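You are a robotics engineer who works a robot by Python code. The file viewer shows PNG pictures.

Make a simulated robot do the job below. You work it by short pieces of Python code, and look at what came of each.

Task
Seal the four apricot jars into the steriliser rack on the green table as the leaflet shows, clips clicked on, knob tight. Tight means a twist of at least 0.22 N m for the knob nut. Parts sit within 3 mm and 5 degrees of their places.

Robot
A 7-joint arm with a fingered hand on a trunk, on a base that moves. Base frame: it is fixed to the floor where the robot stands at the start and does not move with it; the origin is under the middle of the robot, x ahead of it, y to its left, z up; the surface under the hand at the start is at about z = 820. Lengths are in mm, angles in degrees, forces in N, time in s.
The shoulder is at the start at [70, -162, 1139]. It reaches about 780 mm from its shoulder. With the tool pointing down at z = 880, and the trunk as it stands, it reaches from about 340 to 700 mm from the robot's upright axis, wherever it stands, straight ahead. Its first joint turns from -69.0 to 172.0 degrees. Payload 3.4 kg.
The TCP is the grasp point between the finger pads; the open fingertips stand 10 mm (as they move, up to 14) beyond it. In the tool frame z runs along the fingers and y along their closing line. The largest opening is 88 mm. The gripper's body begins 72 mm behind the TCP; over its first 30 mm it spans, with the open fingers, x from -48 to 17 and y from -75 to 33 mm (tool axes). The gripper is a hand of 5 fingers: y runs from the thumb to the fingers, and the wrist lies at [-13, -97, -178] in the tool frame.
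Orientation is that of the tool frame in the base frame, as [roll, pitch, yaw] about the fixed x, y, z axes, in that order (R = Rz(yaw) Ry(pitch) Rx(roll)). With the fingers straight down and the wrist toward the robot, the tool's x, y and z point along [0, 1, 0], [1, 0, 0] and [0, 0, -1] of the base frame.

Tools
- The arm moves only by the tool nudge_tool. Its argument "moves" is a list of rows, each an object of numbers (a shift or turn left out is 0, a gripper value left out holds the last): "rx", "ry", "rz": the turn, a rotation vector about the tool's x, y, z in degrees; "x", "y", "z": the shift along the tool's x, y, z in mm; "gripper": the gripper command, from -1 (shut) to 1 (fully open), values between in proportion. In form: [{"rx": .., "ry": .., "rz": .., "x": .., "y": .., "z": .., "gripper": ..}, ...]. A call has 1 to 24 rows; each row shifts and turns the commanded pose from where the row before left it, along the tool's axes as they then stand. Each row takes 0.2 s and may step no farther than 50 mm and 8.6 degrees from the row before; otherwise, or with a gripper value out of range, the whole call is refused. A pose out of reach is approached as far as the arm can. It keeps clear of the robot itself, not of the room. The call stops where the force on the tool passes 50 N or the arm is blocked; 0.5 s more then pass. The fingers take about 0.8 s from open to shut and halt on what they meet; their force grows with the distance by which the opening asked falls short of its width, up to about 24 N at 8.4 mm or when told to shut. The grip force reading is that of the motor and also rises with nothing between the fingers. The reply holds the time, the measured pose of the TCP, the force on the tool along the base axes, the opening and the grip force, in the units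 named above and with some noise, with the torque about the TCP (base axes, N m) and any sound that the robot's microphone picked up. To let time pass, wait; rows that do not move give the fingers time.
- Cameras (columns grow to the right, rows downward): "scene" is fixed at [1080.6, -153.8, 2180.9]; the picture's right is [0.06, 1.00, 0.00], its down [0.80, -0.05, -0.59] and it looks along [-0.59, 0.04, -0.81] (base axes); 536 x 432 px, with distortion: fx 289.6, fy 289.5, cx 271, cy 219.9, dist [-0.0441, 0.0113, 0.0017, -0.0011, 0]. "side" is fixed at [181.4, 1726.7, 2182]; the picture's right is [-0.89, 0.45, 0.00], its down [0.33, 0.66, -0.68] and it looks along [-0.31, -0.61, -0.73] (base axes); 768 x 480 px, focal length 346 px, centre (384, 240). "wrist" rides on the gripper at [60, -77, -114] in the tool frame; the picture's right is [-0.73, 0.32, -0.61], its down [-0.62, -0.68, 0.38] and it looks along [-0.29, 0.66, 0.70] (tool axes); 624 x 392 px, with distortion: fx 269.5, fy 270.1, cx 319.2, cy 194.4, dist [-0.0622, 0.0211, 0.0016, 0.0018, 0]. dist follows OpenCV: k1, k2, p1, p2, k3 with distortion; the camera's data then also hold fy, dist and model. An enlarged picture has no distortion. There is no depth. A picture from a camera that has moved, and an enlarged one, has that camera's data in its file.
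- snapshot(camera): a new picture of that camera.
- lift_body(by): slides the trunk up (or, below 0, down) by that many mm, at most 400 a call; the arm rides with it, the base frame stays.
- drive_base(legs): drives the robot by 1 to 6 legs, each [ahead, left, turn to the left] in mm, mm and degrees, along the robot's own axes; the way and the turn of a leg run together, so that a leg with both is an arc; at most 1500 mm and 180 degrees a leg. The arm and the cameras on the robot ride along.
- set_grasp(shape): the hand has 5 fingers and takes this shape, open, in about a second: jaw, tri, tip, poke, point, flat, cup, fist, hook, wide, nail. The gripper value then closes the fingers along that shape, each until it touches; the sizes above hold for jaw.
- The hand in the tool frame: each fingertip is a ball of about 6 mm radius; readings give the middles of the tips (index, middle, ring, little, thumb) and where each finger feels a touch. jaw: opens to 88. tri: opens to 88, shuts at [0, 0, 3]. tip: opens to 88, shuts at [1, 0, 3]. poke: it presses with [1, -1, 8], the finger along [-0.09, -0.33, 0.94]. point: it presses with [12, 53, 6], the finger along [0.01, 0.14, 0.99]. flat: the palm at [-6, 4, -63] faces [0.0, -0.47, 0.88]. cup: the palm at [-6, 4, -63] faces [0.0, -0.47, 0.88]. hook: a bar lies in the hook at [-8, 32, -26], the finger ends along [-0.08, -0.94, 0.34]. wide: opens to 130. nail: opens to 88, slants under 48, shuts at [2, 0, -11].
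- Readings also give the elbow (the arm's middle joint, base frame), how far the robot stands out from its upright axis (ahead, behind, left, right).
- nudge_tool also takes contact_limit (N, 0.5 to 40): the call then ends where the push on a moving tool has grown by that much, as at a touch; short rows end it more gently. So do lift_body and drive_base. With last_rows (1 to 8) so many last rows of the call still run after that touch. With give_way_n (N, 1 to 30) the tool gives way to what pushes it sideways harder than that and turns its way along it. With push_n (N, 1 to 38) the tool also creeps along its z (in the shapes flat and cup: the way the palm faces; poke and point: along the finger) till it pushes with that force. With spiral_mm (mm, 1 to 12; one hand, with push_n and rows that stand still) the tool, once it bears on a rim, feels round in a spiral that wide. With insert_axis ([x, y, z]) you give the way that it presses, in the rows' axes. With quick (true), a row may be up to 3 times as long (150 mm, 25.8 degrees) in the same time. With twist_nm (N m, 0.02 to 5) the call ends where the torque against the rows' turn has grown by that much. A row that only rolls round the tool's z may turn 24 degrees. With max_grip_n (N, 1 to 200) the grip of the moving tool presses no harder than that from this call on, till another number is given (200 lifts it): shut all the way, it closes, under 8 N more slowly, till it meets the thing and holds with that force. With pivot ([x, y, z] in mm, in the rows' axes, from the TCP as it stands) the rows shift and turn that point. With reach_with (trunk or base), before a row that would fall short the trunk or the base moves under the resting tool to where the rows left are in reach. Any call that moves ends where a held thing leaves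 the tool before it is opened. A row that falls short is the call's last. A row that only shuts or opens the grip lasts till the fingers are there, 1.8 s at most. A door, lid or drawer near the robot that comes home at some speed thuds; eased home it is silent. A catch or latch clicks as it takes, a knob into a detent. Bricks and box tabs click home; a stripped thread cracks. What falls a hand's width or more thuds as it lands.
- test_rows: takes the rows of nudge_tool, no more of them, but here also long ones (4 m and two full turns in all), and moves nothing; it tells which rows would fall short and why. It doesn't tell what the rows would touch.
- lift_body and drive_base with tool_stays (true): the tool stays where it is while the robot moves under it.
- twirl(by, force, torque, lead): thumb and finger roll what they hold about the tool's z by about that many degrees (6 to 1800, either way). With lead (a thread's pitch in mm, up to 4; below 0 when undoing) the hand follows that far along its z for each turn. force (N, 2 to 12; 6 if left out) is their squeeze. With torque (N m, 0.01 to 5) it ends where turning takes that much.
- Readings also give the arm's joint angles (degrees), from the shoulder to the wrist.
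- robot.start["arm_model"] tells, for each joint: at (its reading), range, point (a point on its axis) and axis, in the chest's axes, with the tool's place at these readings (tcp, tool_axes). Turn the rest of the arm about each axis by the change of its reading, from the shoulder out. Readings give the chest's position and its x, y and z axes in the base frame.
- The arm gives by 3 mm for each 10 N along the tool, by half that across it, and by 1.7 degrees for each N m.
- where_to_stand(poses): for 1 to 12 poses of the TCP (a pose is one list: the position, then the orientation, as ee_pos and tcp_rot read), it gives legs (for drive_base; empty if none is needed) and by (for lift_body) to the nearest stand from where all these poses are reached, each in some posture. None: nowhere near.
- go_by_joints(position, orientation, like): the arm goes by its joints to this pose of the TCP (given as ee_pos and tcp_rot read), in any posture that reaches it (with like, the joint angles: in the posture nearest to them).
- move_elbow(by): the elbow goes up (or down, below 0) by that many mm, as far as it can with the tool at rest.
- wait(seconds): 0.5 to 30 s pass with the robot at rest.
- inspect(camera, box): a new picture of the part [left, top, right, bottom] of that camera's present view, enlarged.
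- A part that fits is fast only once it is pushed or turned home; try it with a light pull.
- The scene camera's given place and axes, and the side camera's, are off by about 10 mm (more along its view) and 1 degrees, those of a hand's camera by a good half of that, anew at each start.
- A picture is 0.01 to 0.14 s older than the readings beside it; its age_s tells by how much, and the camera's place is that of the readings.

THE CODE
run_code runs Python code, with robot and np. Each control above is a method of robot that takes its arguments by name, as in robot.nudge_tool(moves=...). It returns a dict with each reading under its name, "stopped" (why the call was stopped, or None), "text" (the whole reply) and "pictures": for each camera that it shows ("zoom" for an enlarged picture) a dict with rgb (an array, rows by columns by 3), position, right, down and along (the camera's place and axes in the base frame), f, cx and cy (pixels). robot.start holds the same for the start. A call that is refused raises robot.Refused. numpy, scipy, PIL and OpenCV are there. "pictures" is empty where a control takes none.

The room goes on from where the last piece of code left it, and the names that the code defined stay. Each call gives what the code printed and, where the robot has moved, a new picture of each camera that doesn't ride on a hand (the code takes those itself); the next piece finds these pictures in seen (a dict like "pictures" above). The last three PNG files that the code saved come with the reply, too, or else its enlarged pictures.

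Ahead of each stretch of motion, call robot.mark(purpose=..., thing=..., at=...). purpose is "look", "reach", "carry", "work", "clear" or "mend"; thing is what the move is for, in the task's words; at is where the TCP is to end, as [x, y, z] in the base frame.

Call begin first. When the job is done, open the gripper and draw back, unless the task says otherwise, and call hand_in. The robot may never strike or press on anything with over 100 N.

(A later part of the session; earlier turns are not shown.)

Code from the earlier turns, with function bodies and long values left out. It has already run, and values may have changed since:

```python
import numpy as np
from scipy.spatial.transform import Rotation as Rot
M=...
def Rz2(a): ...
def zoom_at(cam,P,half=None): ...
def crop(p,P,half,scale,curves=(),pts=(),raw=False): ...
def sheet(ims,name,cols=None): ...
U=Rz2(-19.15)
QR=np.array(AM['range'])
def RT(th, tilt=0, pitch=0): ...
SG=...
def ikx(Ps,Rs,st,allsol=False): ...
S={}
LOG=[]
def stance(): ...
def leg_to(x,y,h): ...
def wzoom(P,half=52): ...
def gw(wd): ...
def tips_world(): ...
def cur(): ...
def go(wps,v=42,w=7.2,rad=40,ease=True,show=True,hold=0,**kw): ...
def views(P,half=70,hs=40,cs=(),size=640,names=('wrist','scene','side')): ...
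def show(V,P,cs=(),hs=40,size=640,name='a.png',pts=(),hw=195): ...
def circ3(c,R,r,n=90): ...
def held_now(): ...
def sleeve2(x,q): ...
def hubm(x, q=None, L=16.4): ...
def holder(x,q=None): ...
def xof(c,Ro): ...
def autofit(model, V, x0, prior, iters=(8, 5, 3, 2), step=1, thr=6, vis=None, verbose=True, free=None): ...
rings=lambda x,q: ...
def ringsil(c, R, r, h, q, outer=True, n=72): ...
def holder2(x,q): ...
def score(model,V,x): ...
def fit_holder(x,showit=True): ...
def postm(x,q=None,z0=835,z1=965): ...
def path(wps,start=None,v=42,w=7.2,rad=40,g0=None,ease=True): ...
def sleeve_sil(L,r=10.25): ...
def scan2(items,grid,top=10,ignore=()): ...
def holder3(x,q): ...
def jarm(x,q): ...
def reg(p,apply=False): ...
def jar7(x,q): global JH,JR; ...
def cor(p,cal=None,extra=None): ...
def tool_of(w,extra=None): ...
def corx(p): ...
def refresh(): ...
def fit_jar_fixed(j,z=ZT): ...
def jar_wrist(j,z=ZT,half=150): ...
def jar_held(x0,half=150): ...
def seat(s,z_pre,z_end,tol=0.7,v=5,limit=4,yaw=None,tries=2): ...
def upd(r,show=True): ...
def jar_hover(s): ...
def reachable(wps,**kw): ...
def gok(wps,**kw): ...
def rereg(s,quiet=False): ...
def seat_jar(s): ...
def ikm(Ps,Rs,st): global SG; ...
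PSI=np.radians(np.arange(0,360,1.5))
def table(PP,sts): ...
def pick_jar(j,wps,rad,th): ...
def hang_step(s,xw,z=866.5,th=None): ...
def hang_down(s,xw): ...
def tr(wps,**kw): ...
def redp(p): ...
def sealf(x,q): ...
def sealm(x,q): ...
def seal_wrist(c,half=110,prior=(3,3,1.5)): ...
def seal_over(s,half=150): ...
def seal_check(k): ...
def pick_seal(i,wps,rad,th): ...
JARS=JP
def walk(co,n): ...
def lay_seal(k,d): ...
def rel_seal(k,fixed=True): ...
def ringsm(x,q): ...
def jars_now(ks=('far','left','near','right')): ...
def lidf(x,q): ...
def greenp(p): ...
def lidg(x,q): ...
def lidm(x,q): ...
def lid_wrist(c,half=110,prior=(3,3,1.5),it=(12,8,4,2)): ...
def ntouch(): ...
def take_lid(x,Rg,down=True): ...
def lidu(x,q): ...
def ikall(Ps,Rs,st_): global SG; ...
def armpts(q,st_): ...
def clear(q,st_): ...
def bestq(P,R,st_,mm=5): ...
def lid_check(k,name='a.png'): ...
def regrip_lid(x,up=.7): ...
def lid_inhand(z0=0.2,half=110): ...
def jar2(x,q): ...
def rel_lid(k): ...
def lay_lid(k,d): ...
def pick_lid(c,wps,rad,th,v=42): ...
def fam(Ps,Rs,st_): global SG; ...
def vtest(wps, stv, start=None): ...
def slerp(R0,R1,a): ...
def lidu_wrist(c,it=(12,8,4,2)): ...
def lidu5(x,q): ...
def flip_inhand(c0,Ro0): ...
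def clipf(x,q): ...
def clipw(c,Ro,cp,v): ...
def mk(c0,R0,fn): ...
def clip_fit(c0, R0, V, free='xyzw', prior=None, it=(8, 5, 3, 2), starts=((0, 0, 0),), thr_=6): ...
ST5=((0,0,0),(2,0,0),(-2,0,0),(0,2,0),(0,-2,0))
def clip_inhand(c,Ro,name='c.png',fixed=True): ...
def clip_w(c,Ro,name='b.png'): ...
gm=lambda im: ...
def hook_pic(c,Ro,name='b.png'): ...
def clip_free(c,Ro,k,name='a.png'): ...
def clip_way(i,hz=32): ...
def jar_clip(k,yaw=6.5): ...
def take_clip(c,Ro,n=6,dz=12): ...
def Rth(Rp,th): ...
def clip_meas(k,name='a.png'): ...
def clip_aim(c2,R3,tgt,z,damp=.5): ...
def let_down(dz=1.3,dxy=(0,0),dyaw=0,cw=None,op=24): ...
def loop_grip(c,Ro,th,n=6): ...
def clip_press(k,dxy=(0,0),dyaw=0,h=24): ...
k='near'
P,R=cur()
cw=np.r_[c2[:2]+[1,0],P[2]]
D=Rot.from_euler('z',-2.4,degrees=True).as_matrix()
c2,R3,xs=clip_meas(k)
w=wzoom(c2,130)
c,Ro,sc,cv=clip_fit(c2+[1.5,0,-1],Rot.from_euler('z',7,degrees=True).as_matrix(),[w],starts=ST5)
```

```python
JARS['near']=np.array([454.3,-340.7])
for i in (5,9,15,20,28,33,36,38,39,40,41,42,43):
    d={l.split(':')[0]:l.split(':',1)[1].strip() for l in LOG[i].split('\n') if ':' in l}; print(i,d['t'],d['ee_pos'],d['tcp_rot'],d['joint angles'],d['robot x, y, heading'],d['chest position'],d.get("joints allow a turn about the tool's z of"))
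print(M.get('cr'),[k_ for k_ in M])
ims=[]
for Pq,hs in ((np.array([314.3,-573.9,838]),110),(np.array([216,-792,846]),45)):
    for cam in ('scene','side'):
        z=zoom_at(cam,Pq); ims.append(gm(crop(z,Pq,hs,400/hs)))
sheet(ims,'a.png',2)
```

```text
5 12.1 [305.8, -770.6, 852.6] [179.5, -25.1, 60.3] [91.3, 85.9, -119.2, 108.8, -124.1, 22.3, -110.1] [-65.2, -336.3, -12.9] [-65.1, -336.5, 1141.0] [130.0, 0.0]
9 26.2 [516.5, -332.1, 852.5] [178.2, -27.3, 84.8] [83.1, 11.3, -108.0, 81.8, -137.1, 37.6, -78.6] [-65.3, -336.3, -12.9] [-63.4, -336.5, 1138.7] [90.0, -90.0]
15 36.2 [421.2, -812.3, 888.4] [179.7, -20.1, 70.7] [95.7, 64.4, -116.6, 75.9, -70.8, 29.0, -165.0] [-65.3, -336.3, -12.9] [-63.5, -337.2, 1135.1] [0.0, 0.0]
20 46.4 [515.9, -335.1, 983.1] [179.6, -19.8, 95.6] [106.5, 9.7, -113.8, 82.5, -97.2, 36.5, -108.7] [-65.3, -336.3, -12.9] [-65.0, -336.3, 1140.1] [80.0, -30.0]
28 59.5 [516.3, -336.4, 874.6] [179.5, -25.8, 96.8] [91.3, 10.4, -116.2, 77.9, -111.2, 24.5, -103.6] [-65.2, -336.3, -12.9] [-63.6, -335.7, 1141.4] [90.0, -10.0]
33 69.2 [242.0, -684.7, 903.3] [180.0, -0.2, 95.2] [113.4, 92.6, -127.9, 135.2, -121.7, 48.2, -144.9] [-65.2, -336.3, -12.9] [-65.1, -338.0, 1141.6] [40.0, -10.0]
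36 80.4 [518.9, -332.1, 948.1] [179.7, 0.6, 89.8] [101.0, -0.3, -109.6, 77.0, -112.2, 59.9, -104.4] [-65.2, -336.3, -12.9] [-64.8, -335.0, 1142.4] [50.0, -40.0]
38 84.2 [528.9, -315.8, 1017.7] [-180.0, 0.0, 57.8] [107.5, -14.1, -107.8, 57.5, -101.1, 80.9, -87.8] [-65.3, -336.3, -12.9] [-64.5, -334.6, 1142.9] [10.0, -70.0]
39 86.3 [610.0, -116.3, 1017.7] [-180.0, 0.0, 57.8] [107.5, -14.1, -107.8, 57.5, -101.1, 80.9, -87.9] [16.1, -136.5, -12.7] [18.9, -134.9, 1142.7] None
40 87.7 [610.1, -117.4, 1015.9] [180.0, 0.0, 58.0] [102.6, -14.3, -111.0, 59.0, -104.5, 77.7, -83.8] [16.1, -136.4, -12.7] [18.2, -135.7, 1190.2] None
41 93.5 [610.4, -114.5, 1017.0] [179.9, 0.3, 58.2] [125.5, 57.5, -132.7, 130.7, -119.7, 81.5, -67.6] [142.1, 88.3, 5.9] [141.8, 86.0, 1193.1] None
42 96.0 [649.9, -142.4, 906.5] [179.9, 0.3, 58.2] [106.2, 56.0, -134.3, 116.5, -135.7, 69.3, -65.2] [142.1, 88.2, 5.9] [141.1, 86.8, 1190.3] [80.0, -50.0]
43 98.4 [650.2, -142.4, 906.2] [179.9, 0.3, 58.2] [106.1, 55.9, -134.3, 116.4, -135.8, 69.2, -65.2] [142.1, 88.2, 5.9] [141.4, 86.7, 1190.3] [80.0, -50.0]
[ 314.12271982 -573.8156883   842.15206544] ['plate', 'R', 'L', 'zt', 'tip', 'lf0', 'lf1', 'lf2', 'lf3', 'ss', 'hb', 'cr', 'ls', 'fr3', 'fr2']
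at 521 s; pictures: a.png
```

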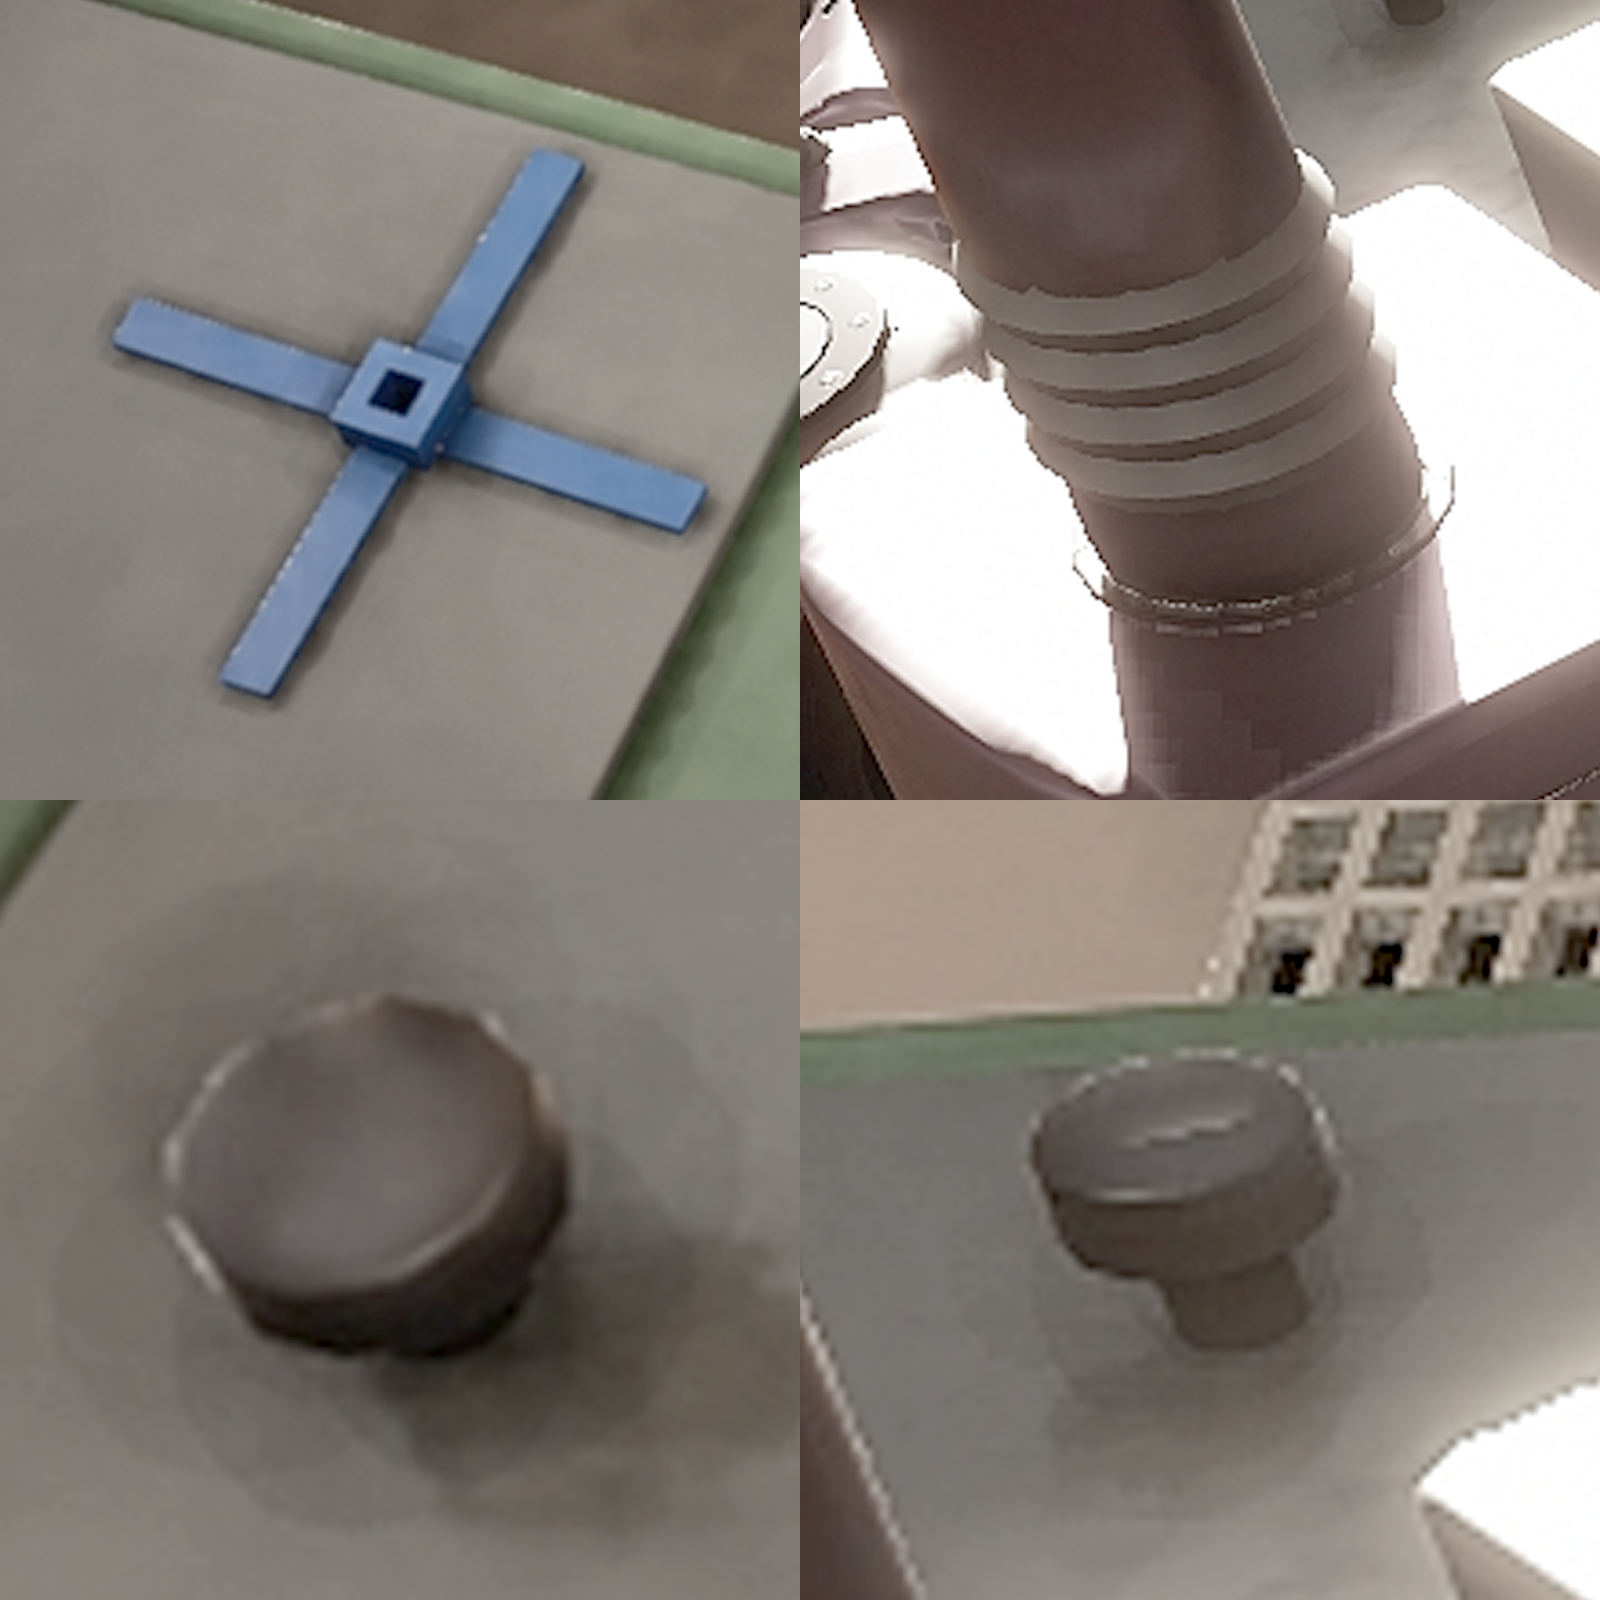

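```python
def thrange(P,st_,mm=6):
    ths=np.arange(-130,81,5); m=ikm([P]*len(ths),[RT(t) for t in ths],st_)[2]; ok=ths[m>=mm]
    return '%d..%d(%d)'%(ok.min(),ok.max(),m.max()) if len(ok) else '-'
PPk=[('cross',[314,-574,843]),('crossH',[330,-520,1010]),('knob',[216,-792,855]),('knobH',[330,-620,1000]),('post',[515,-334,968]),('postH',[515,-334,1022])]
print(' '*22,*['%-14s'%n for n,_ in PPk])
for u,v,h in ((48,-335,-13),(20,-335,-13),(20,-280,-19),(48,-250,-19),(0,-300,-5),(48,-335,-25),(48,-335,0),(-20,-250,-13)):
    for z_ in (1139,1210,1277):
        print('%-22s'%str((u,v,h,z_)),*['%-14s'%thrange(np.array(p,float),(*(U@[u,v]),h,z_)) for _,p in PPk])
```

```text
cross          crossH         knob           knobH          post           postH         
(48, -335, -13, 1139)  -35..40(20)    -90..40(16)    -60..-5(24)    -55..25(18)    -40..40(30)    -40..35(29)   
(48, -335, -13, 1210)  -35..45(26)    -95..45(17)    -75..80(29)    -50..25(20)    -40..40(30)    -40..40(30)   
(48, -335, -13, 1277)  -115..45(22)   -85..45(20)    -130..80(26)   -50..30(23)    -40..40(29)    -40..40(30)   
(20, -335, -13, 1139)  -55..35(24)    -80..35(21)    -65..-5(28)    -60..20(23)    -40..35(27)    -35..30(27)   
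(20, -335, -13, 1210)  -55..40(27)    -85..40(20)    -85..80(27)    -65..25(25)    -40..35(27)    -40..35(28)   
(20, -335, -13, 1277)  -115..40(24)   -85..45(25)    -130..80(28)   -60..25(28)    -35..30(26)    -40..35(27)   
(20, -280, -19, 1139)  -70..30(27)    -85..30(22)    -85..-15(35)   -65..15(27)    -45..30(28)    -45..30(27)   
(20, -280, -19, 1210)  -75..30(29)    -90..30(23)    -115..75(34)   -70..15(28)    -45..30(28)    -45..30(28)   
(20, -280, -19, 1277)  -120..35(26)   -85..35(25)    -130..55(31)   -80..20(31)    -45..30(27)    -45..30(28)   
(48, -250, -19, 1139)  -50..25(22)    -80..25(16)    -85..-15(34)   -60..10(22)    -55..35(35)    -55..35(33)   
(48, -250, -19, 1210)  -55..30(28)    -85..30(17)    -110..70(31)   -60..15(24)    -55..35(35)    -55..35(35)   
(48, -250, -19, 1277)  -130..30(23)   -55..35(20)    -130..55(31)   -65..15(27)    -55..35(35)    -55..35(35)   
(0, -300, -5, 1139)    -45..30(25)    -40..30(18)    -70..-10(34)   -35..15(22)    -55..35(33)    -50..30(31)   
(0, -300, -5, 1210)    -55..35(28)    -40..35(19)    -100..80(31)   -45..15(24)    -60..35(37)    -60..35(34)   
(0, -300, -5, 1277)    -130..35(25)   -40..35(22)    -130..65(21)   -55..20(27)    -60..35(38)    -60..35(37)   
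(48, -335, -25, 1139)  -105..40(25)   -100..35(23)   -75..0(28)     -90..20(24)    -10..30(13)    -10..30(13)   
(48, -335, -25, 1210)  -90..40(28)    -105..40(24)   -90..80(30)    -95..25(26)    -10..30(12)    -10..30(13)   
(48, -335, -25, 1277)  -95..45(25)    -110..45(26)   -130..80(27)   -100..30(29)   -5..30(11)     -5..30(12)    
(48, -335, 0, 1139)    5..35(14)      30..40(9)      -70..-5(25)    -5..20(12)     -55..45(35)    -50..40(32)   
(48, -335, 0, 1210)    20..45(23)     30..40(10)     -80..80(26)    -5..25(14)     -60..45(37)    -55..45(35)   
(48, -335, 0, 1277)    -130..50(19)   20..45(13)     -130..80(38)   -30..25(17)    -65..45(40)    -60..45(37)   
(-20, -250, -13, 1139) -70..20(31)    -65..20(25)    -95..-20(36)   -60..5(26)     -60..25(34)    -55..25(32)   
(-20, -250, -13, 1210) -95..20(31)    -65..25(26)    -130..-20(35)  -70..10(32)    -60..25(36)    -60..25(34)   
(-20, -250, -13, 1277) -130..80(28)   -70..25(29)    -130..-20(33)  -80..10(37)    -50..25(34)    -60..25(36)
at 521 s; pictures: none, as the robot has not moved
```

```python
x0,y0,h0,z0=stance(); SK=np.r_[U@[48,-250],-19]; SM=np.r_[U@[40,60],1]; print(SK,SM,U.T@[x0,y0])
def arcpts(a,b,n=8):
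    a=np.array(a,float); b=np.array(b,float); d=Rz2(-a[2])@(b[:2]-a[:2]); t=np.radians(b[2]-a[2]); A=lambda t:np.array([[np.sin(t),-(1-np.cos(t))],[1-np.cos(t),np.sin(t)]])/t
    l=np.linalg.solve(A(t),d); return l,[np.r_[a[:2]+Rz2(a[2])@(A(t*s)@(l*s)),a[2]+np.degrees(t*s)] for s in np.linspace(.01,1,n)]
l1,p1=arcpts((x0,y0,h0),SM); l2,p2=arcpts(SM,SK); sts=np.array([np.r_[p,z0] for p in p1+p2]); print('u along',[int((U.T@p[:2])[0]) for p in sts])
for Pc in ([454,-342,1030],[480,-420,1020],[520,-430,1020],[450,-470,1000],[560,-420,1030],[420,-450,1000]):
    print(Pc,[(th,int(ikm([Pc]*len(sts),[RT(th)]*len(sts),sts)[2].min())) for th in (-70,-60,-50,-40,-30)])
```

```text
[ -36.6667754  -251.91178532  -19.        ] [57.4690639  43.55808414  1.        ] [ 96.56078659 381.90977271]
u along [96, 95, 91, 85, 77, 67, 54, 40, 40, 48, 53, 56, 57, 56, 53, 48]
[454, -342, 1030] [(-70, -5), (-60, -2), (-50, 1), (-40, -99), (-30, -99)]
[480, -420, 1020] [(-70, 3), (-60, -7), (-50, -99), (-40, -99), (-30, -99)]
[520, -430, 1020] [(-70, -4), (-60, -99), (-50, -99), (-40, -99), (-30, -99)]
[450, -470, 1000] [(-70, -99), (-60, -99), (-50, -99), (-40, -99), (-30, -99)]
[560, -420, 1030] [(-70, -4), (-60, -99), (-50, -99), (-40, -99), (-30, -99)]
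[420, -450, 1000] [(-70, -99), (-60, -99), (-50, -99), (-40, -99), (-30, -99)]
at 521 s; pictures: none, as the robot has not moved
```

```python
res=[]
for um,vm,hm in ((40,60,1),(30,0,-3),(30,-60,-7),(30,0,5),(30,0,-10),(10,40,0),(10,-40,-5)):
    SMc=np.r_[U@[um,vm],hm]; l1,p1=arcpts((x0,y0,h0),SMc,7); sts=np.array([np.r_[p,z0] for p in p1]); umax=max((U.T@p[:2])[0] for p in p1)
    for Pc in ([454,-342,1020],[490,-320,1020],[530,-300,1020],[540,-340,1020],[500,-270,1020]):
        for th in (-65,-55,-45,-35):
            m=ikm([Pc]*len(sts),[RT(th)]*len(sts),sts)[2].min()
            end=SK[:2]+Rz2(SK[2]-hm)@(np.array(Pc[:2])-SMc[:2]); res.append((int(m),(um,vm,hm),int(umax),Pc,th,end.round(0).tolist(),th+SK[2]-hm))
res.sort(key=lambda a:-a[0])
for a in res[:22]: print(a)
```

```text
(10, (10, 40, 0), 96, [530, -300, 1020], -45, [334.0, -733.0], np.float64(-64.0))
(10, (10, 40, 0), 96, [540, -340, 1020], -55, [331.0, -774.0], np.float64(-74.0))
(8, (40, 60, 1), 96, [530, -300, 1020], -45, [290.0, -736.0], np.float64(-65.0))
(8, (30, 0, -3), 96, [530, -300, 1020], -45, [366.0, -669.0], np.float64(-61.0))
(8, (30, 0, -10), 100, [530, -300, 1020], -45, [413.0, -617.0], np.float64(-54.0))
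(8, (30, 0, -10), 100, [540, -340, 1020], -55, [417.0, -658.0], np.float64(-64.0))
(7, (40, 60, 1), 96, [540, -340, 1020], -55, [286.0, -777.0], np.float64(-75.0))
(7, (10, 40, 0), 96, [530, -300, 1020], -55, [334.0, -733.0], np.float64(-74.0))
(7, (10, -40, -5), 96, [530, -300, 1020], -45, [419.0, -632.0], np.float64(-59.0))
(7, (10, -40, -5), 96, [540, -340, 1020], -55, [419.0, -673.0], np.float64(-69.0))
(6, (30, 0, -3), 96, [490, -320, 1020], -45, [322.0, -677.0], np.float64(-61.0))
(6, (30, 0, -3), 96, [540, -340, 1020], -55, [364.0, -710.0], np.float64(-71.0))
(6, (30, -60, -7), 100, [530, -300, 1020], -45, [425.0, -589.0], np.float64(-57.0))
(6, (30, 0, -10), 100, [490, -320, 1020], -45, [371.0, -630.0], np.float64(-54.0))
(6, (10, 40, 0), 96, [490, -320, 1020], -45, [290.0, -739.0], np.float64(-64.0))
(6, (10, -40, -5), 96, [490, -320, 1020], -45, [375.0, -642.0], np.float64(-59.0))
(5, (40, 60, 1), 96, [490, -320, 1020], -45, [245.0, -741.0], np.float64(-65.0))
(5, (30, -60, -7), 100, [540, -340, 1020], -55, [426.0, -630.0], np.float64(-67.0))
(5, (30, 0, 5), 96, [530, -300, 1020], -45, [304.0, -721.0], np.float64(-69.0))
(5, (30, 0, 5), 96, [540, -340, 1020], -55, [296.0, -762.0], np.float64(-79.0))
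(5, (10, 40, 0), 96, [500, -270, 1020], -45, [316.0, -695.0], np.float64(-64.0))
(4, (30, 0, -3), 96, [500, -270, 1020], -45, [345.0, -632.0], np.float64(-61.0))
at 521 s; pictures: none, as the robot has not moved
```

```python
P,R=cur(); robot.mark(purpose='reach',thing='cross',at=[314,-574,843])
r=gok([(P+[0,0,50],R),(np.array([530,-300,1022]),RT(-45),gw(44))],rad=25,v=36,hold=0)
SM=np.r_[U@[30,0],-10]; lg=leg_to(*SM); print(lg)
r=upd(robot.drive_base(legs=[lg],tool_stays=True)); print(stance(),r['text'].split('\n')[-1])
```

```text
reach: 11 rows, min margin 18.0 | every row is in reach
P [ 529.8 -300.8 1023. ] (ee [1.  0.5 0.2] ) ang [-44.9   0.1  -0. ] F [-0.2, -1.1, 0.9] w 42.1 gf 0.0 q [  68  130 -108   85  -91   23 -151] | 
   off target [-0.2 -0.8  1. ] [ 0.1 -0.1  0.1] stopped: None
[-223.08302471905333, -322.9376544838795, -31.2]
P [ 533.8 -293.4 1022.1] (ee [ 2.2 -0.1 -0.5] ) ang [-45.1   0.2   0. ] F [-0.1, 0.3, -0.3] w 42.1 gf 0.1 q [  91   44 -107  104 -130   81  -76] | 
(28.1, -5.7, -9.8, 1272.6) chest axes: [[0.9854, -0.1704, -0.0012], [0.1704, 0.9854, 0.0016], [0.0009, -0.0018, 1.0]]
at 532 s; pictures: scene, side
```

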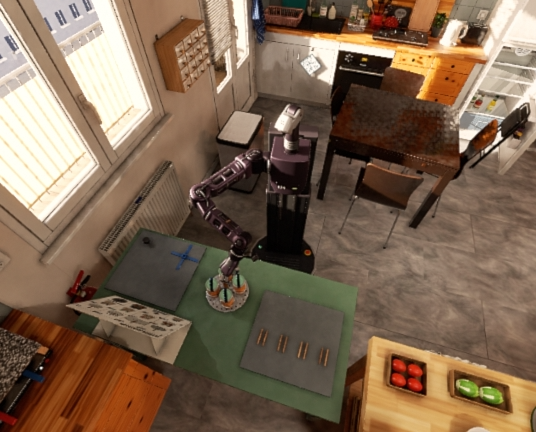

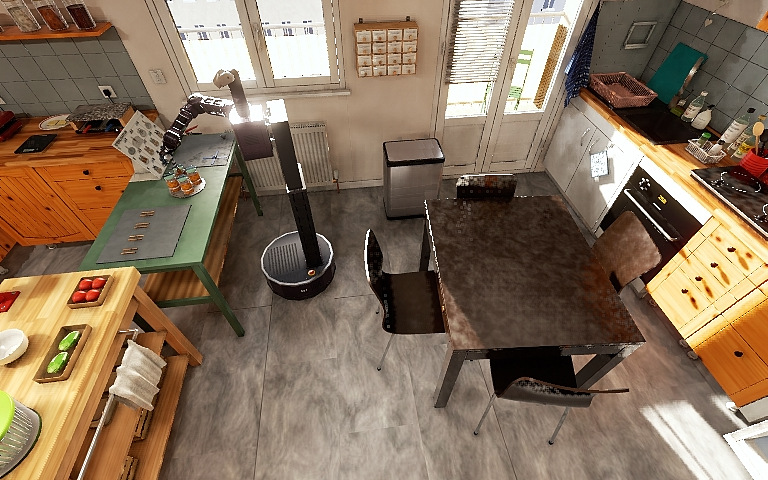

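```python
print(S['elbow'],S['stands out'])
def crossw(c,Ro,xp,v):
    # c: centre of the hub's top; xp: hub width, hole, hub height, arm length, arm width, arm thickness; v: camera in the cross's frame
    Wd,ho,Hh_,L,aw,at=xp; f=lambda pts:np.array(c)+np.array(pts,float)@Ro.T; sq=lambda a,z:[[-a,-a,z],[a,-a,z],[a,a,z],[-a,a,z],[-a,-a,z]]
    d={'top':f(sq(Wd/2,0)),'hole':f(sq(ho/2,0))}; zt=-Hh_+at
    for i in range(4):
        Q=np.eye(3); Q[:2,:2]=Rz2(90*i); vv=Q.T@v; g=lambda pts:f(np.array(pts,float)@Q.T); n=1 if vv[1]>0 else -1
        s0=Wd/2+np.clip(-vv[0]/vv[2]*(Hh_-at),0,25)+2
        d['a%d'%i]=g([[s0,aw/2,zt],[L,aw/2,zt],[L,-aw/2,zt],[s0,-aw/2,zt]])
        if abs(vv[1]-n*aw/2)/vv[2]>.25: d['s%d'%i]=g([[s0+3,n*aw/2,-Hh_],[L,n*aw/2,-Hh_]])
    return d
Vc=views(np.array([314.3,-573.9,838]),names=('scene','side'))
def mcr(x,q):
    Ro=Rot.from_euler('z',x[3],degrees=True).as_matrix(); c=np.r_[x[:2],x[2]+x[6]]; return crossw(c,Ro,x[4:],Rot.from_euler('z',21.2,degrees=True).as_matrix()@(q['position']-[314,-574,842]))
xc=autofit(mcr,Vc,[314.3,-573.9,829,-21.2,24,11,13.5,80,14,4.5],[3,3,.4,3,2,2,3,4,2,2],iters=(6,4,2,2))
Vk=views(np.array([216,-792,846]),names=('scene','side'))
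def knobw(c,Ro,kp,q):
    r,th,H,rs=kp; up=Ro[:,2]; d=q['position']-c; a0=np.arctan2(d@Ro[:,1],d@Ro[:,0]); arc=lambda r_,h,a:c-h*up+r_*(np.cos(a0+np.radians(np.linspace(-a,a,30)))[:,None]*Ro[:,0]+np.sin(a0+np.radians(np.linspace(-a,a,30)))[:,None]*Ro[:,1])
    o={'t':circ3(c,Ro,r,60),'b':arc(r,th,80)}; el=(d@up)/np.linalg.norm(d-(d@up)*up)
    if (H-th)/el>r-rs+2: o['s']=arc(rs,H,60)
    return o
mkn=lambda x,q:knobw(np.r_[x[:2],x[2]+x[5]],np.eye(3),x[3:],q)
xk=autofit(mkn,Vk,[216,-792,829,18.5,12,29,8.5],[4,4,.4,2,3,4,2],iters=(10,6,4,2,2),thr=3)
ims=[crop(z,[314.3,-573.9,838],100,4,list(mcr(xc,cor(z)).values())) for z in Vc]+[gm(crop(z,[216,-792,846],40,10,list(mkn(xk,cor(z)).values()))) for z in Vk]; sheet(ims,'a.png',2)
```

```text
[276.7, -409.8, 1274.1] [594.0, 261.0, 261.0, 428.0]
autofit [ 314.04 -573.74  828.84  -21.49   23.92   10.98   13.68   79.57   13.16    3.59] n [288, 286] inl 0.91
autofit [ 216.28 -792.63  828.16   17.68   12.37   29.18    8.15] n [113, 116] inl 0.92
at 532 s; pictures: a.png
```

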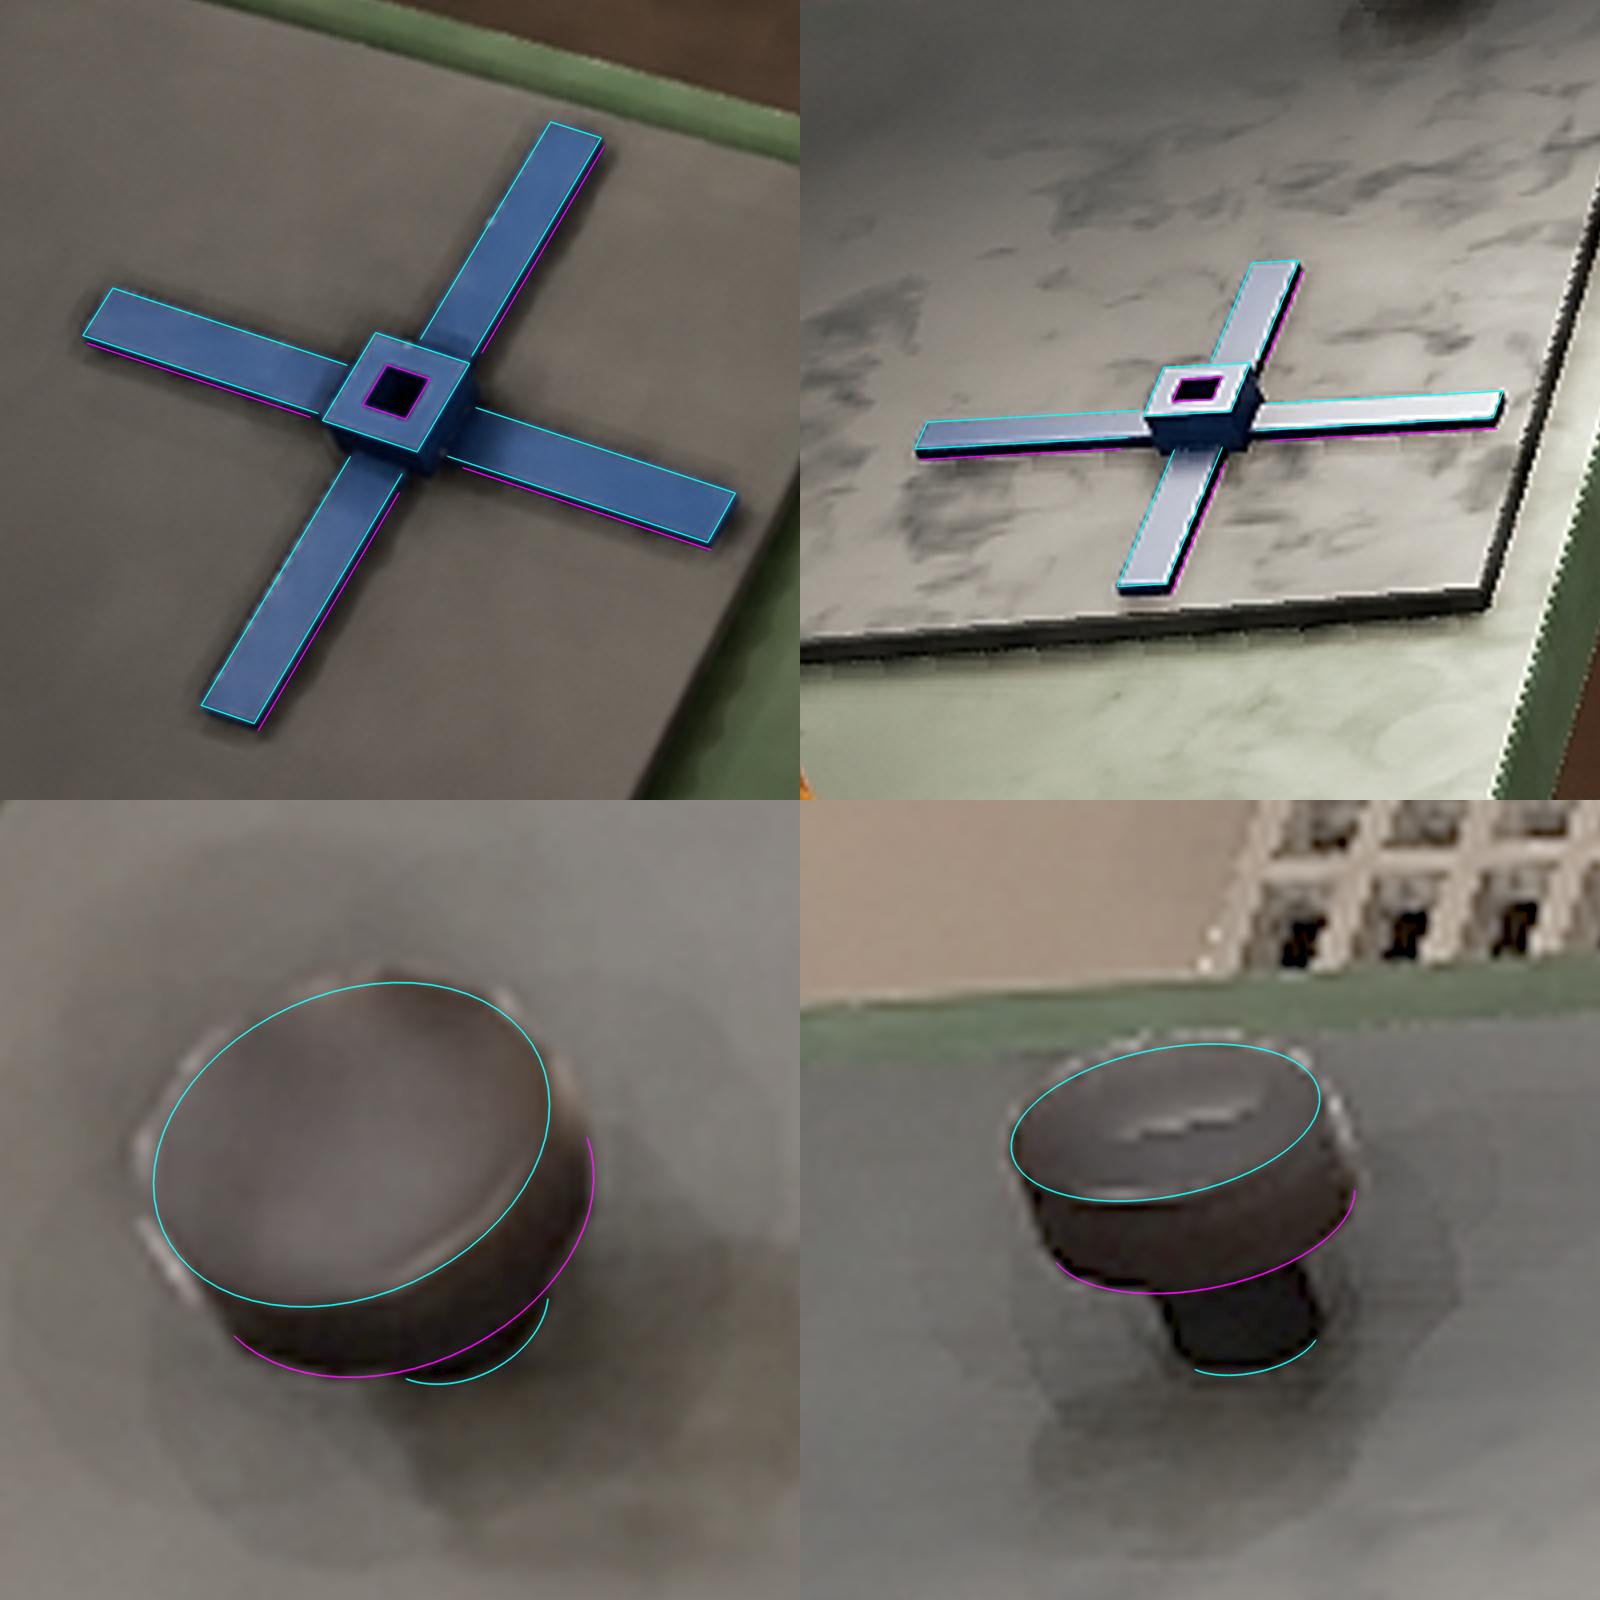

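```python
XP=[24,11,13.8,79.7,13.3,3.5]; KP=[18,12.3,29.2,8.1]; ccr=np.array([314.04,-573.74,842.5]); ckn=np.array([216.3,-792.6,857.5])
lg=leg_to(*SK); print(lg); r=upd(robot.drive_base(legs=[lg])); print(stance())
P,R=cur(); Hc=ccr+[0,0,34]
r=gok([(Hc+[15,-5,45],RT(-26)),(Hc,RT(-21.5))],rad=30,hold=1)
def cross_fit(c0,R0,V,prior,starts=((0,0,0),),it=(8,5,3,2)):
    c0=np.array(c0,float)
    fn=lambda x:(x[:3],R0@Rot.from_rotvec([x[4],x[5],x[3]] if len(x)>4 else [0,0,x[3]],degrees=True).as_matrix())
    m=lambda x,q:crossw(*fn(x),XP,R0.T@(q['position']-c0)); cc=[]
    for o in starts:
        x=autofit(m,V,np.r_[c0+o,np.zeros(len(prior)-3)],prior,iters=it,verbose=False); cc.append((score(m,V,x),x))
    sc,x=max(cc,key=lambda a:a[0]); return (*fn(x),sc,lambda z:list(m(x,cor(z)).values()))
Rc0=Rot.from_euler('z',-21.5,degrees=True).as_matrix(); w=wzoom(ccr,200); c,Ro,sc,cv=cross_fit(ccr,Rc0,[w],[4,4,2,3],ST5); print(xof(c,Ro).round(2),sc)
sheet(show([w],c,cv,size=1000,hw=260,name=None),'a.png',1)
```

```text
[-1.5032413305920753, -254.85713213626613, -9.2]
P [ 418.2 -613.5 1022.5] (ee [1.6 0.3 0.4] ) ang [-53.9   0.3   0.1] F [1.1, 0.6, 0.2] w 42.1 gf 0.1 q [  91   44 -107  104 -130   81  -76] | 
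(-31.7, -246.6, -18.5, 1273.8)
  reach: 9 rows, min margin -0.0 | every row is in reach
P [ 314.3 -575.4  877.3] (ee [1.9 0.5 0.1] ) ang [-21.4  -0.3  -0. ] F [0.1, 0.4, 1.0] w 42.2 gf 0.1 q [  38   57  -73  117 -164   64 -105] | 
   off target [ 0.3 -1.6  0.8] [-0.3  0.1  0.1] stopped: None
[ 313.69 -574.26  843.47    0.      0.    -21.41] 17.25668
at 537 s; pictures: scene, side, a.png
```

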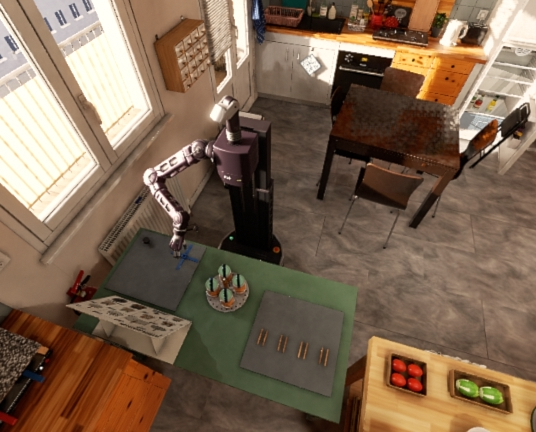

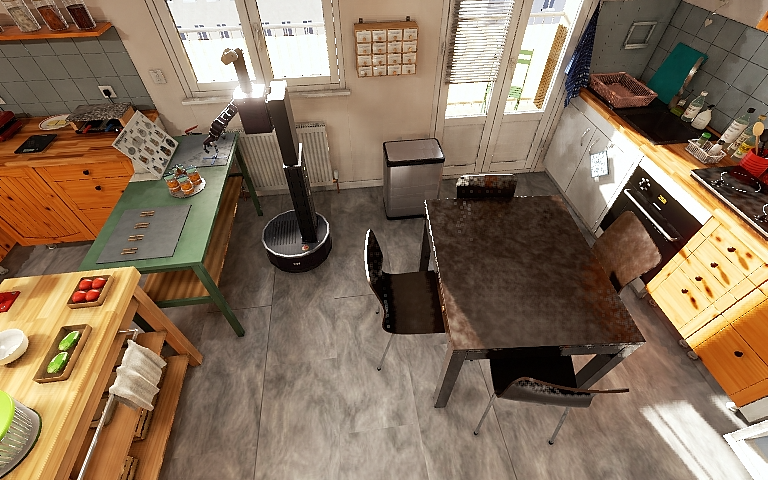

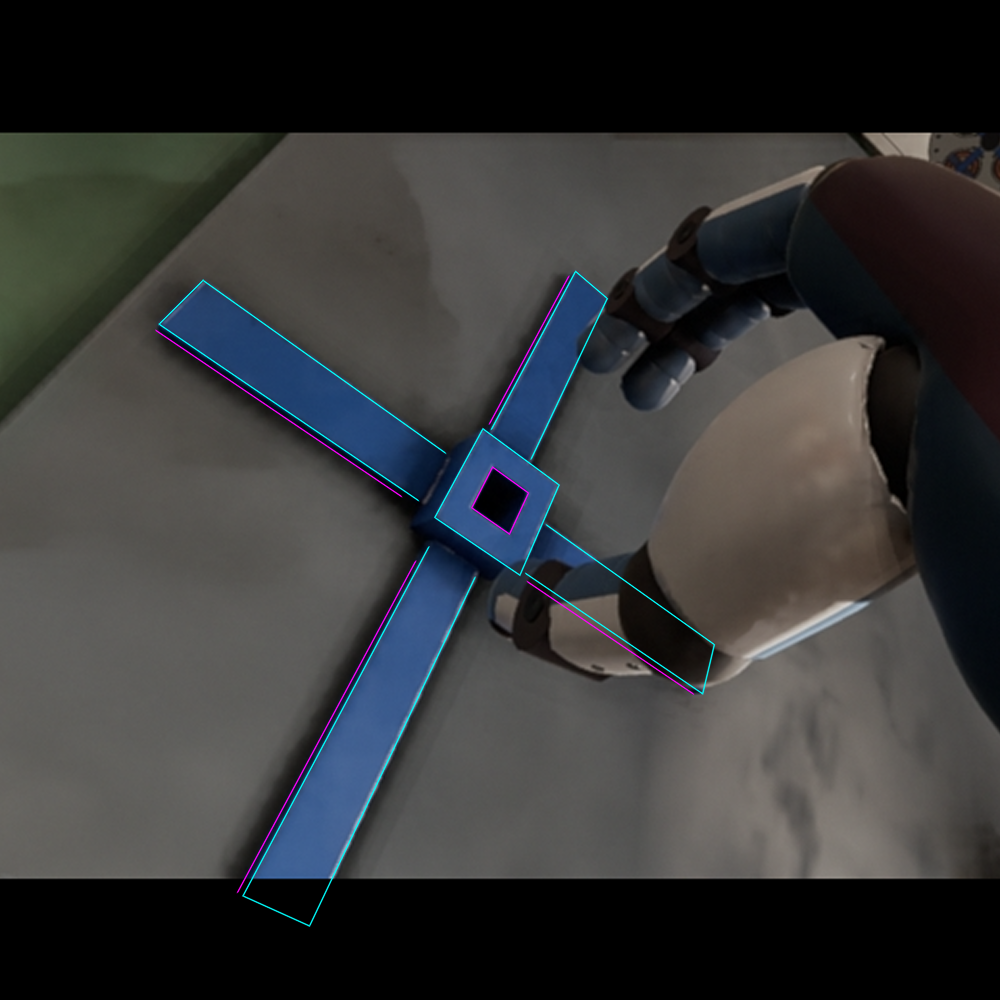

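```python
Rg=RT(-21.4); G_=np.r_[c[:2],841.0]+Rg@[0,.8,0]
go([(G_+[0,0,12],Rg,gw(38)),(G_+[0,0,6],Rg)],v=7,rad=3,hold=1,show=False); print('off',(G_-cur()[0]).round(1))
r=go([(G_+[0,0,3.5],Rg),(G_,Rg)],v=1.4,rad=.5,hold=1,contact_limit=1.8)
w=wzoom(ccr,200); c,Ro,sc,cv=cross_fit(c,Ro,[w],[3,3,2,3],ST5); print(xof(c,Ro).round(2),sc,'tips',((tips_world()[[0,1,4]]-c)@Ro).round(1).tolist())
sheet(show([w],c,cv,size=900,hw=260,name=None),'a.png',1)
```

```text
off [  1.    0.1 -31.3]
P [ 315.7 -579.4  846.9] (ee [0.8 1.4 0. ] ) ang [-21.3   0.6   1.4] F [1.1, -0.1, -0.1] w 41.5 gf 0.0 q [  24   52  -58  111 -164   61 -115] | mean force: [-0.39, -0.27, 0.22]
   off target [ 1.3 -4.9  5.9] [1.  1.1 0.1] stopped: None
[ 314.34 -574.7   842.67    0.      0.    -21.39] 16.00529 tips [[29.8, 3.8, 0.2], [30.0, -11.5, 0.5], [-23.8, -3.0, 1.3]]
at 544 s; pictures: scene, side, a.png
```

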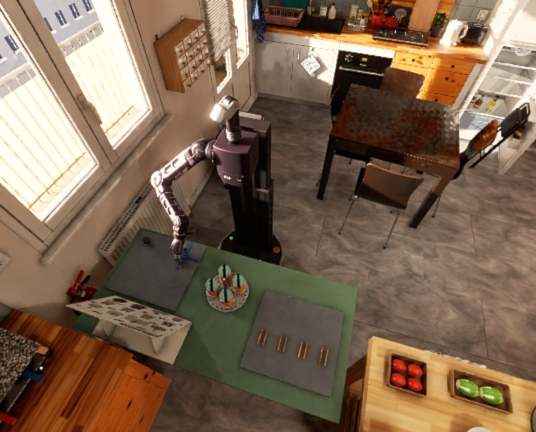

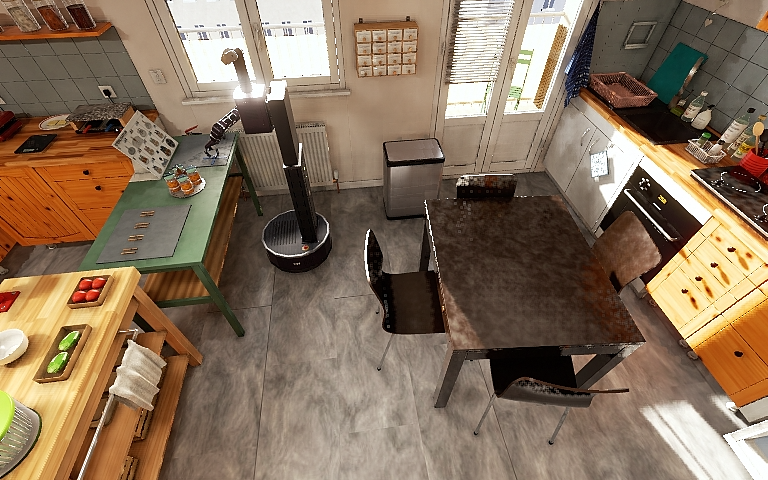

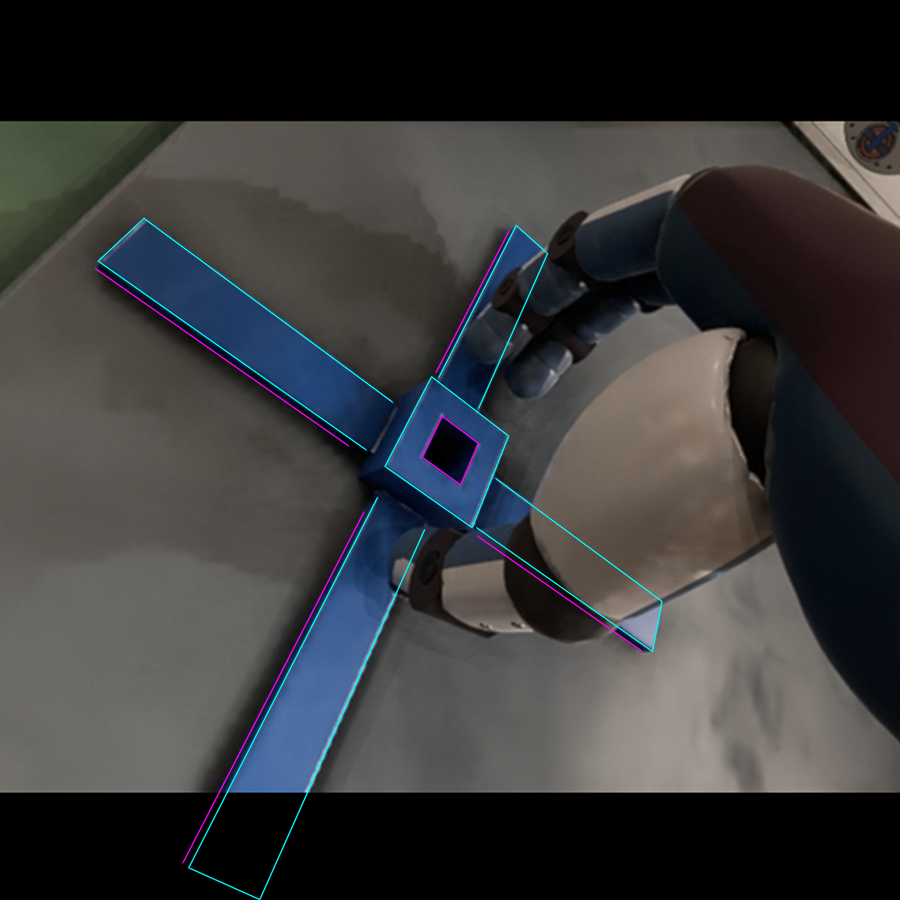

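```python
print([l for l in LOG[-2].split('\n')][-4:]); print(S['text']); print(QR)
s0=SG
for sg in (s0,(-s0[0],s0[1])):
    SG=sg; q,m=ikx([G_],[Rg],stance(),True)
    for i in range(0,q.shape[1],2):
        if m[0,i]>-12: print(sg,round(float(np.degrees(PSI[i]))) if np.abs(PSI).max()<7 else PSI[i],q[0,i].round(0),m[0,i].round(0))
SG=s0
```

```text
['robot x, y, heading: [-31.7, -246.7, -18.5]', 'stands out: [494.0, 261.0, 261.0, 468.0]', 'chest position: [-35.3, -250.9, 1275.0]', 'chest axes: [[0.9475, -0.3197, -0.0003], [0.3197, 0.9475, 0.0018], [-0.0003, -0.0018, 1.0]]']
t: 543.8
ee_pos: [316.5, -578.0, 846.9]
tcp_rot: [-178.6, -0.6, 68.8]
force: [1.1, -0.1, -0.1]
mean force: [-0.39, -0.27, 0.22]
ft_torque: [0.02, -0.02, -0.01]
gripper_width: 41.5
grasp_force: 0.0
shape: tri
fingertips: [[7.6, 26.9, 3.4], [-7.7, 27.1, 2.9], [-20.5, -6.1, -46.3], [-29.8, -6.4, -52.3], [0.9, -26.7, 3.5]]
joint angles: [24.5, 52.4, -58.4, 110.8, -164.3, 60.9, -114.9]
elbow: [-0.3, -676.6, 1091.4]
joints allow a turn about the tool's z of: [0.0, -40.0]
trunk travel left (down, up): [-760.0, 180.0]
robot x, y, heading: [-31.7, -246.7, -18.5]
stands out: [494.0, 261.0, 261.0, 468.0]
chest position: [-35.3, -251.0, 1274.9]
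chest axes: [[0.9475, -0.3197, -0.0003], [0.3197, 0.9475, 0.0019], [-0.0003, -0.0019, 1.0]]
[[ -66.  170.]
 [ -23.  147.]
 [-147.  147.]
 [   2.  144.]
 [-164.  164.]
 [ -81.   81.]
 [-172.  172.]]
(-1, 1) 45 [  85.   43. -146.  111. -175.   51.  -53.] -11.0
(-1, 1) 48 [  83.   45. -143.  111. -175.   52.  -57.] -11.0
(-1, 1) 51 [  81.   47. -139.  111. -174.   52.  -60.] -10.0
(-1, 1) 54 [  79.   48. -135.  111. -173.   52.  -63.] -9.0
(-1, 1) 57 [  77.   50. -132.  111. -173.   53.  -67.] -9.0
(-1, 1) 60 [  74.   51. -128.  111. -172.   53.  -70.] -8.0
(-1, 1) 63 [  71.   53. -123.  111. -172.   53.  -73.] -8.0
(-1, 1) 66 [  67.   54. -119.  111. -171.   54.  -76.] -7.0
(-1, 1) 69 [  64.   55. -114.  111. -171.   54.  -80.] -7.0
(-1, 1) 72 [  60.   56. -109.  111. -170.   54.  -83.] -6.0
(-1, 1) 75 [  56.   56. -104.  111. -170.   55.  -86.] -6.0
(-1, 1) 78 [  52.   57.  -98.  111. -170.   55.  -89.] -6.0
(-1, 1) 81 [  48.   57.  -93.  111. -169.   56.  -92.] -5.0
(-1, 1) 84 [  44.   57.  -88.  111. -169.   56.  -95.] -5.0
(-1, 1) 87 [  40.   57.  -82.  111. -169.   57.  -99.] -5.0
(-1, 1) 90 [  36.   56.  -77.  111. -168.   57. -102.] -4.0
(-1, 1) 93 [  32.   56.  -72.  111. -168.   58. -105.] -4.0
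(-1, 1) 96 [  28.   55.  -67.  111. -168.   58. -108.] -4.0
(-1, 1) 99 [  25.   54.  -62.  111. -168.   59. -111.] -4.0
(-1, 1) 102 [  21.   53.  -57.  111. -168.   60. -114.] -4.0
(-1, 1) 105 [  18.   51.  -53.  111. -168.   60. -117.] -4.0
(-1, 1) 108 [  16.   50.  -49.  111. -168.   61. -120.] -4.0
(-1, 1) 111 [  13.   48.  -45.  111. -168.   61. -123.] -4.0
(-1, 1) 114 [  11.   47.  -41.  111. -168.   62. -126.] -4.0
(-1, 1) 117 [   9.   45.  -38.  111. -168.   62. -128.] -4.0
(-1, 1) 120 [   7.   43.  -35.  111. -168.   63. -131.] -4.0
(-1, 1) 123 [   5.   41.  -31.  111. -168.   63. -134.] -4.0
(-1, 1) 126 [   4.   39.  -29.  111. -168.   64. -137.] -4.0
(-1, 1) 129 [   2.   37.  -26.  111. -168.   65. -140.] -4.0
(-1, 1) 132 [   1.   35.  -23.  111. -169.   65. -143.] -5.0
(-1, 1) 135 [   0.   33.  -21.  111. -169.   66. -146.] -5.0
(-1, 1) 138 [  -1.   31.  -18.  111. -169.   66. -149.] -5.0
(-1, 1) 141 [  -1.   29.  -16.  111. -169.   67. -151.] -5.0
(-1, 1) 144 [  -2.   26.  -14.  111. -170.   67. -154.] -6.0
(-1, 1) 147 [  -3.   24.  -11.  111. -170.   67. -157.] -6.0
(-1, 1) 150 [  -3.   22.   -9.  111. -170.   68. -160.] -6.0
(-1, 1) 153 [  -3.   20.   -7.  111. -171.   68. -163.] -7.0
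(-1, 1) 156 [  -4.   18.   -5.  111. -171.   69. -165.] -7.0
(-1, 1) 159 [  -4.   15.   -3.  111. -172.   69. -168.] -8.0
(-1, 1) 162 [  -4.   13.   -1.  111. -172.   70. -171.] -9.0
(-1, 1) 165 [  -4.   11.    1.  111. -173.   70. -174.] -10.0
(-1, 1) 168 [  -4.    8.    3.  111. -173.   70. -177.] -10.0
(-1, 1) 171 [  -4.    6.    5.  111. -174.   71. -179.] -11.0
(-1, 1) 174 [  -4.    4.    7.  111. -174.   71.  178.] -11.0
(-1, 1) 177 [  -3.    2.    9.  111. -175.   71.  175.] -11.0
(-1, 1) 180 [  -3.   -1.   11.  111. -175.   71.  172.] -12.0
(-1, 1) 183 [  -2.   -3.   12.  111. -176.   72.  170.] -12.0
(-1, 1) 294 [ 74. -34. 128. 111. 168.  62.  66.] -11.0
(-1, 1) 297 [ 76. -32. 132. 111. 168.  62.  63.] -9.0
(-1, 1) 300 [ 78. -31. 134. 111. 168.  61.  60.] -8.0
(-1, 1) 303 [ 80. -29. 137. 111. 168.  61.  57.] -6.0
(-1, 1) 306 [ 82. -27. 140. 111. 168.  60.  54.] -4.0
(-1, 1) 309 [ 84. -26. 143. 111. 168.  60.  51.] -4.0
(-1, 1) 312 [ 85. -24. 145. 111. 168.  59.  48.] -4.0
(-1, 1) 315 [ 86. -22. 148. 111. 168.  58.  45.] -4.0
(-1, 1) 318 [ 88. -20. 150. 111. 168.  58.  42.] -4.0
(-1, 1) 321 [ 89. -18. 153. 111. 168.  57.  39.] -6.0
(-1, 1) 324 [ 90. -16. 155. 111. 169.  57.  36.] -8.0
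(-1, 1) 327 [ 91. -14. 157. 111. 169.  56.  33.] -10.0
(1, 1) 132 [ 181.  145.  157.  111. -169.   65. -143.] -11.0
at 544 s; pictures: none, as the robot has not moved
```

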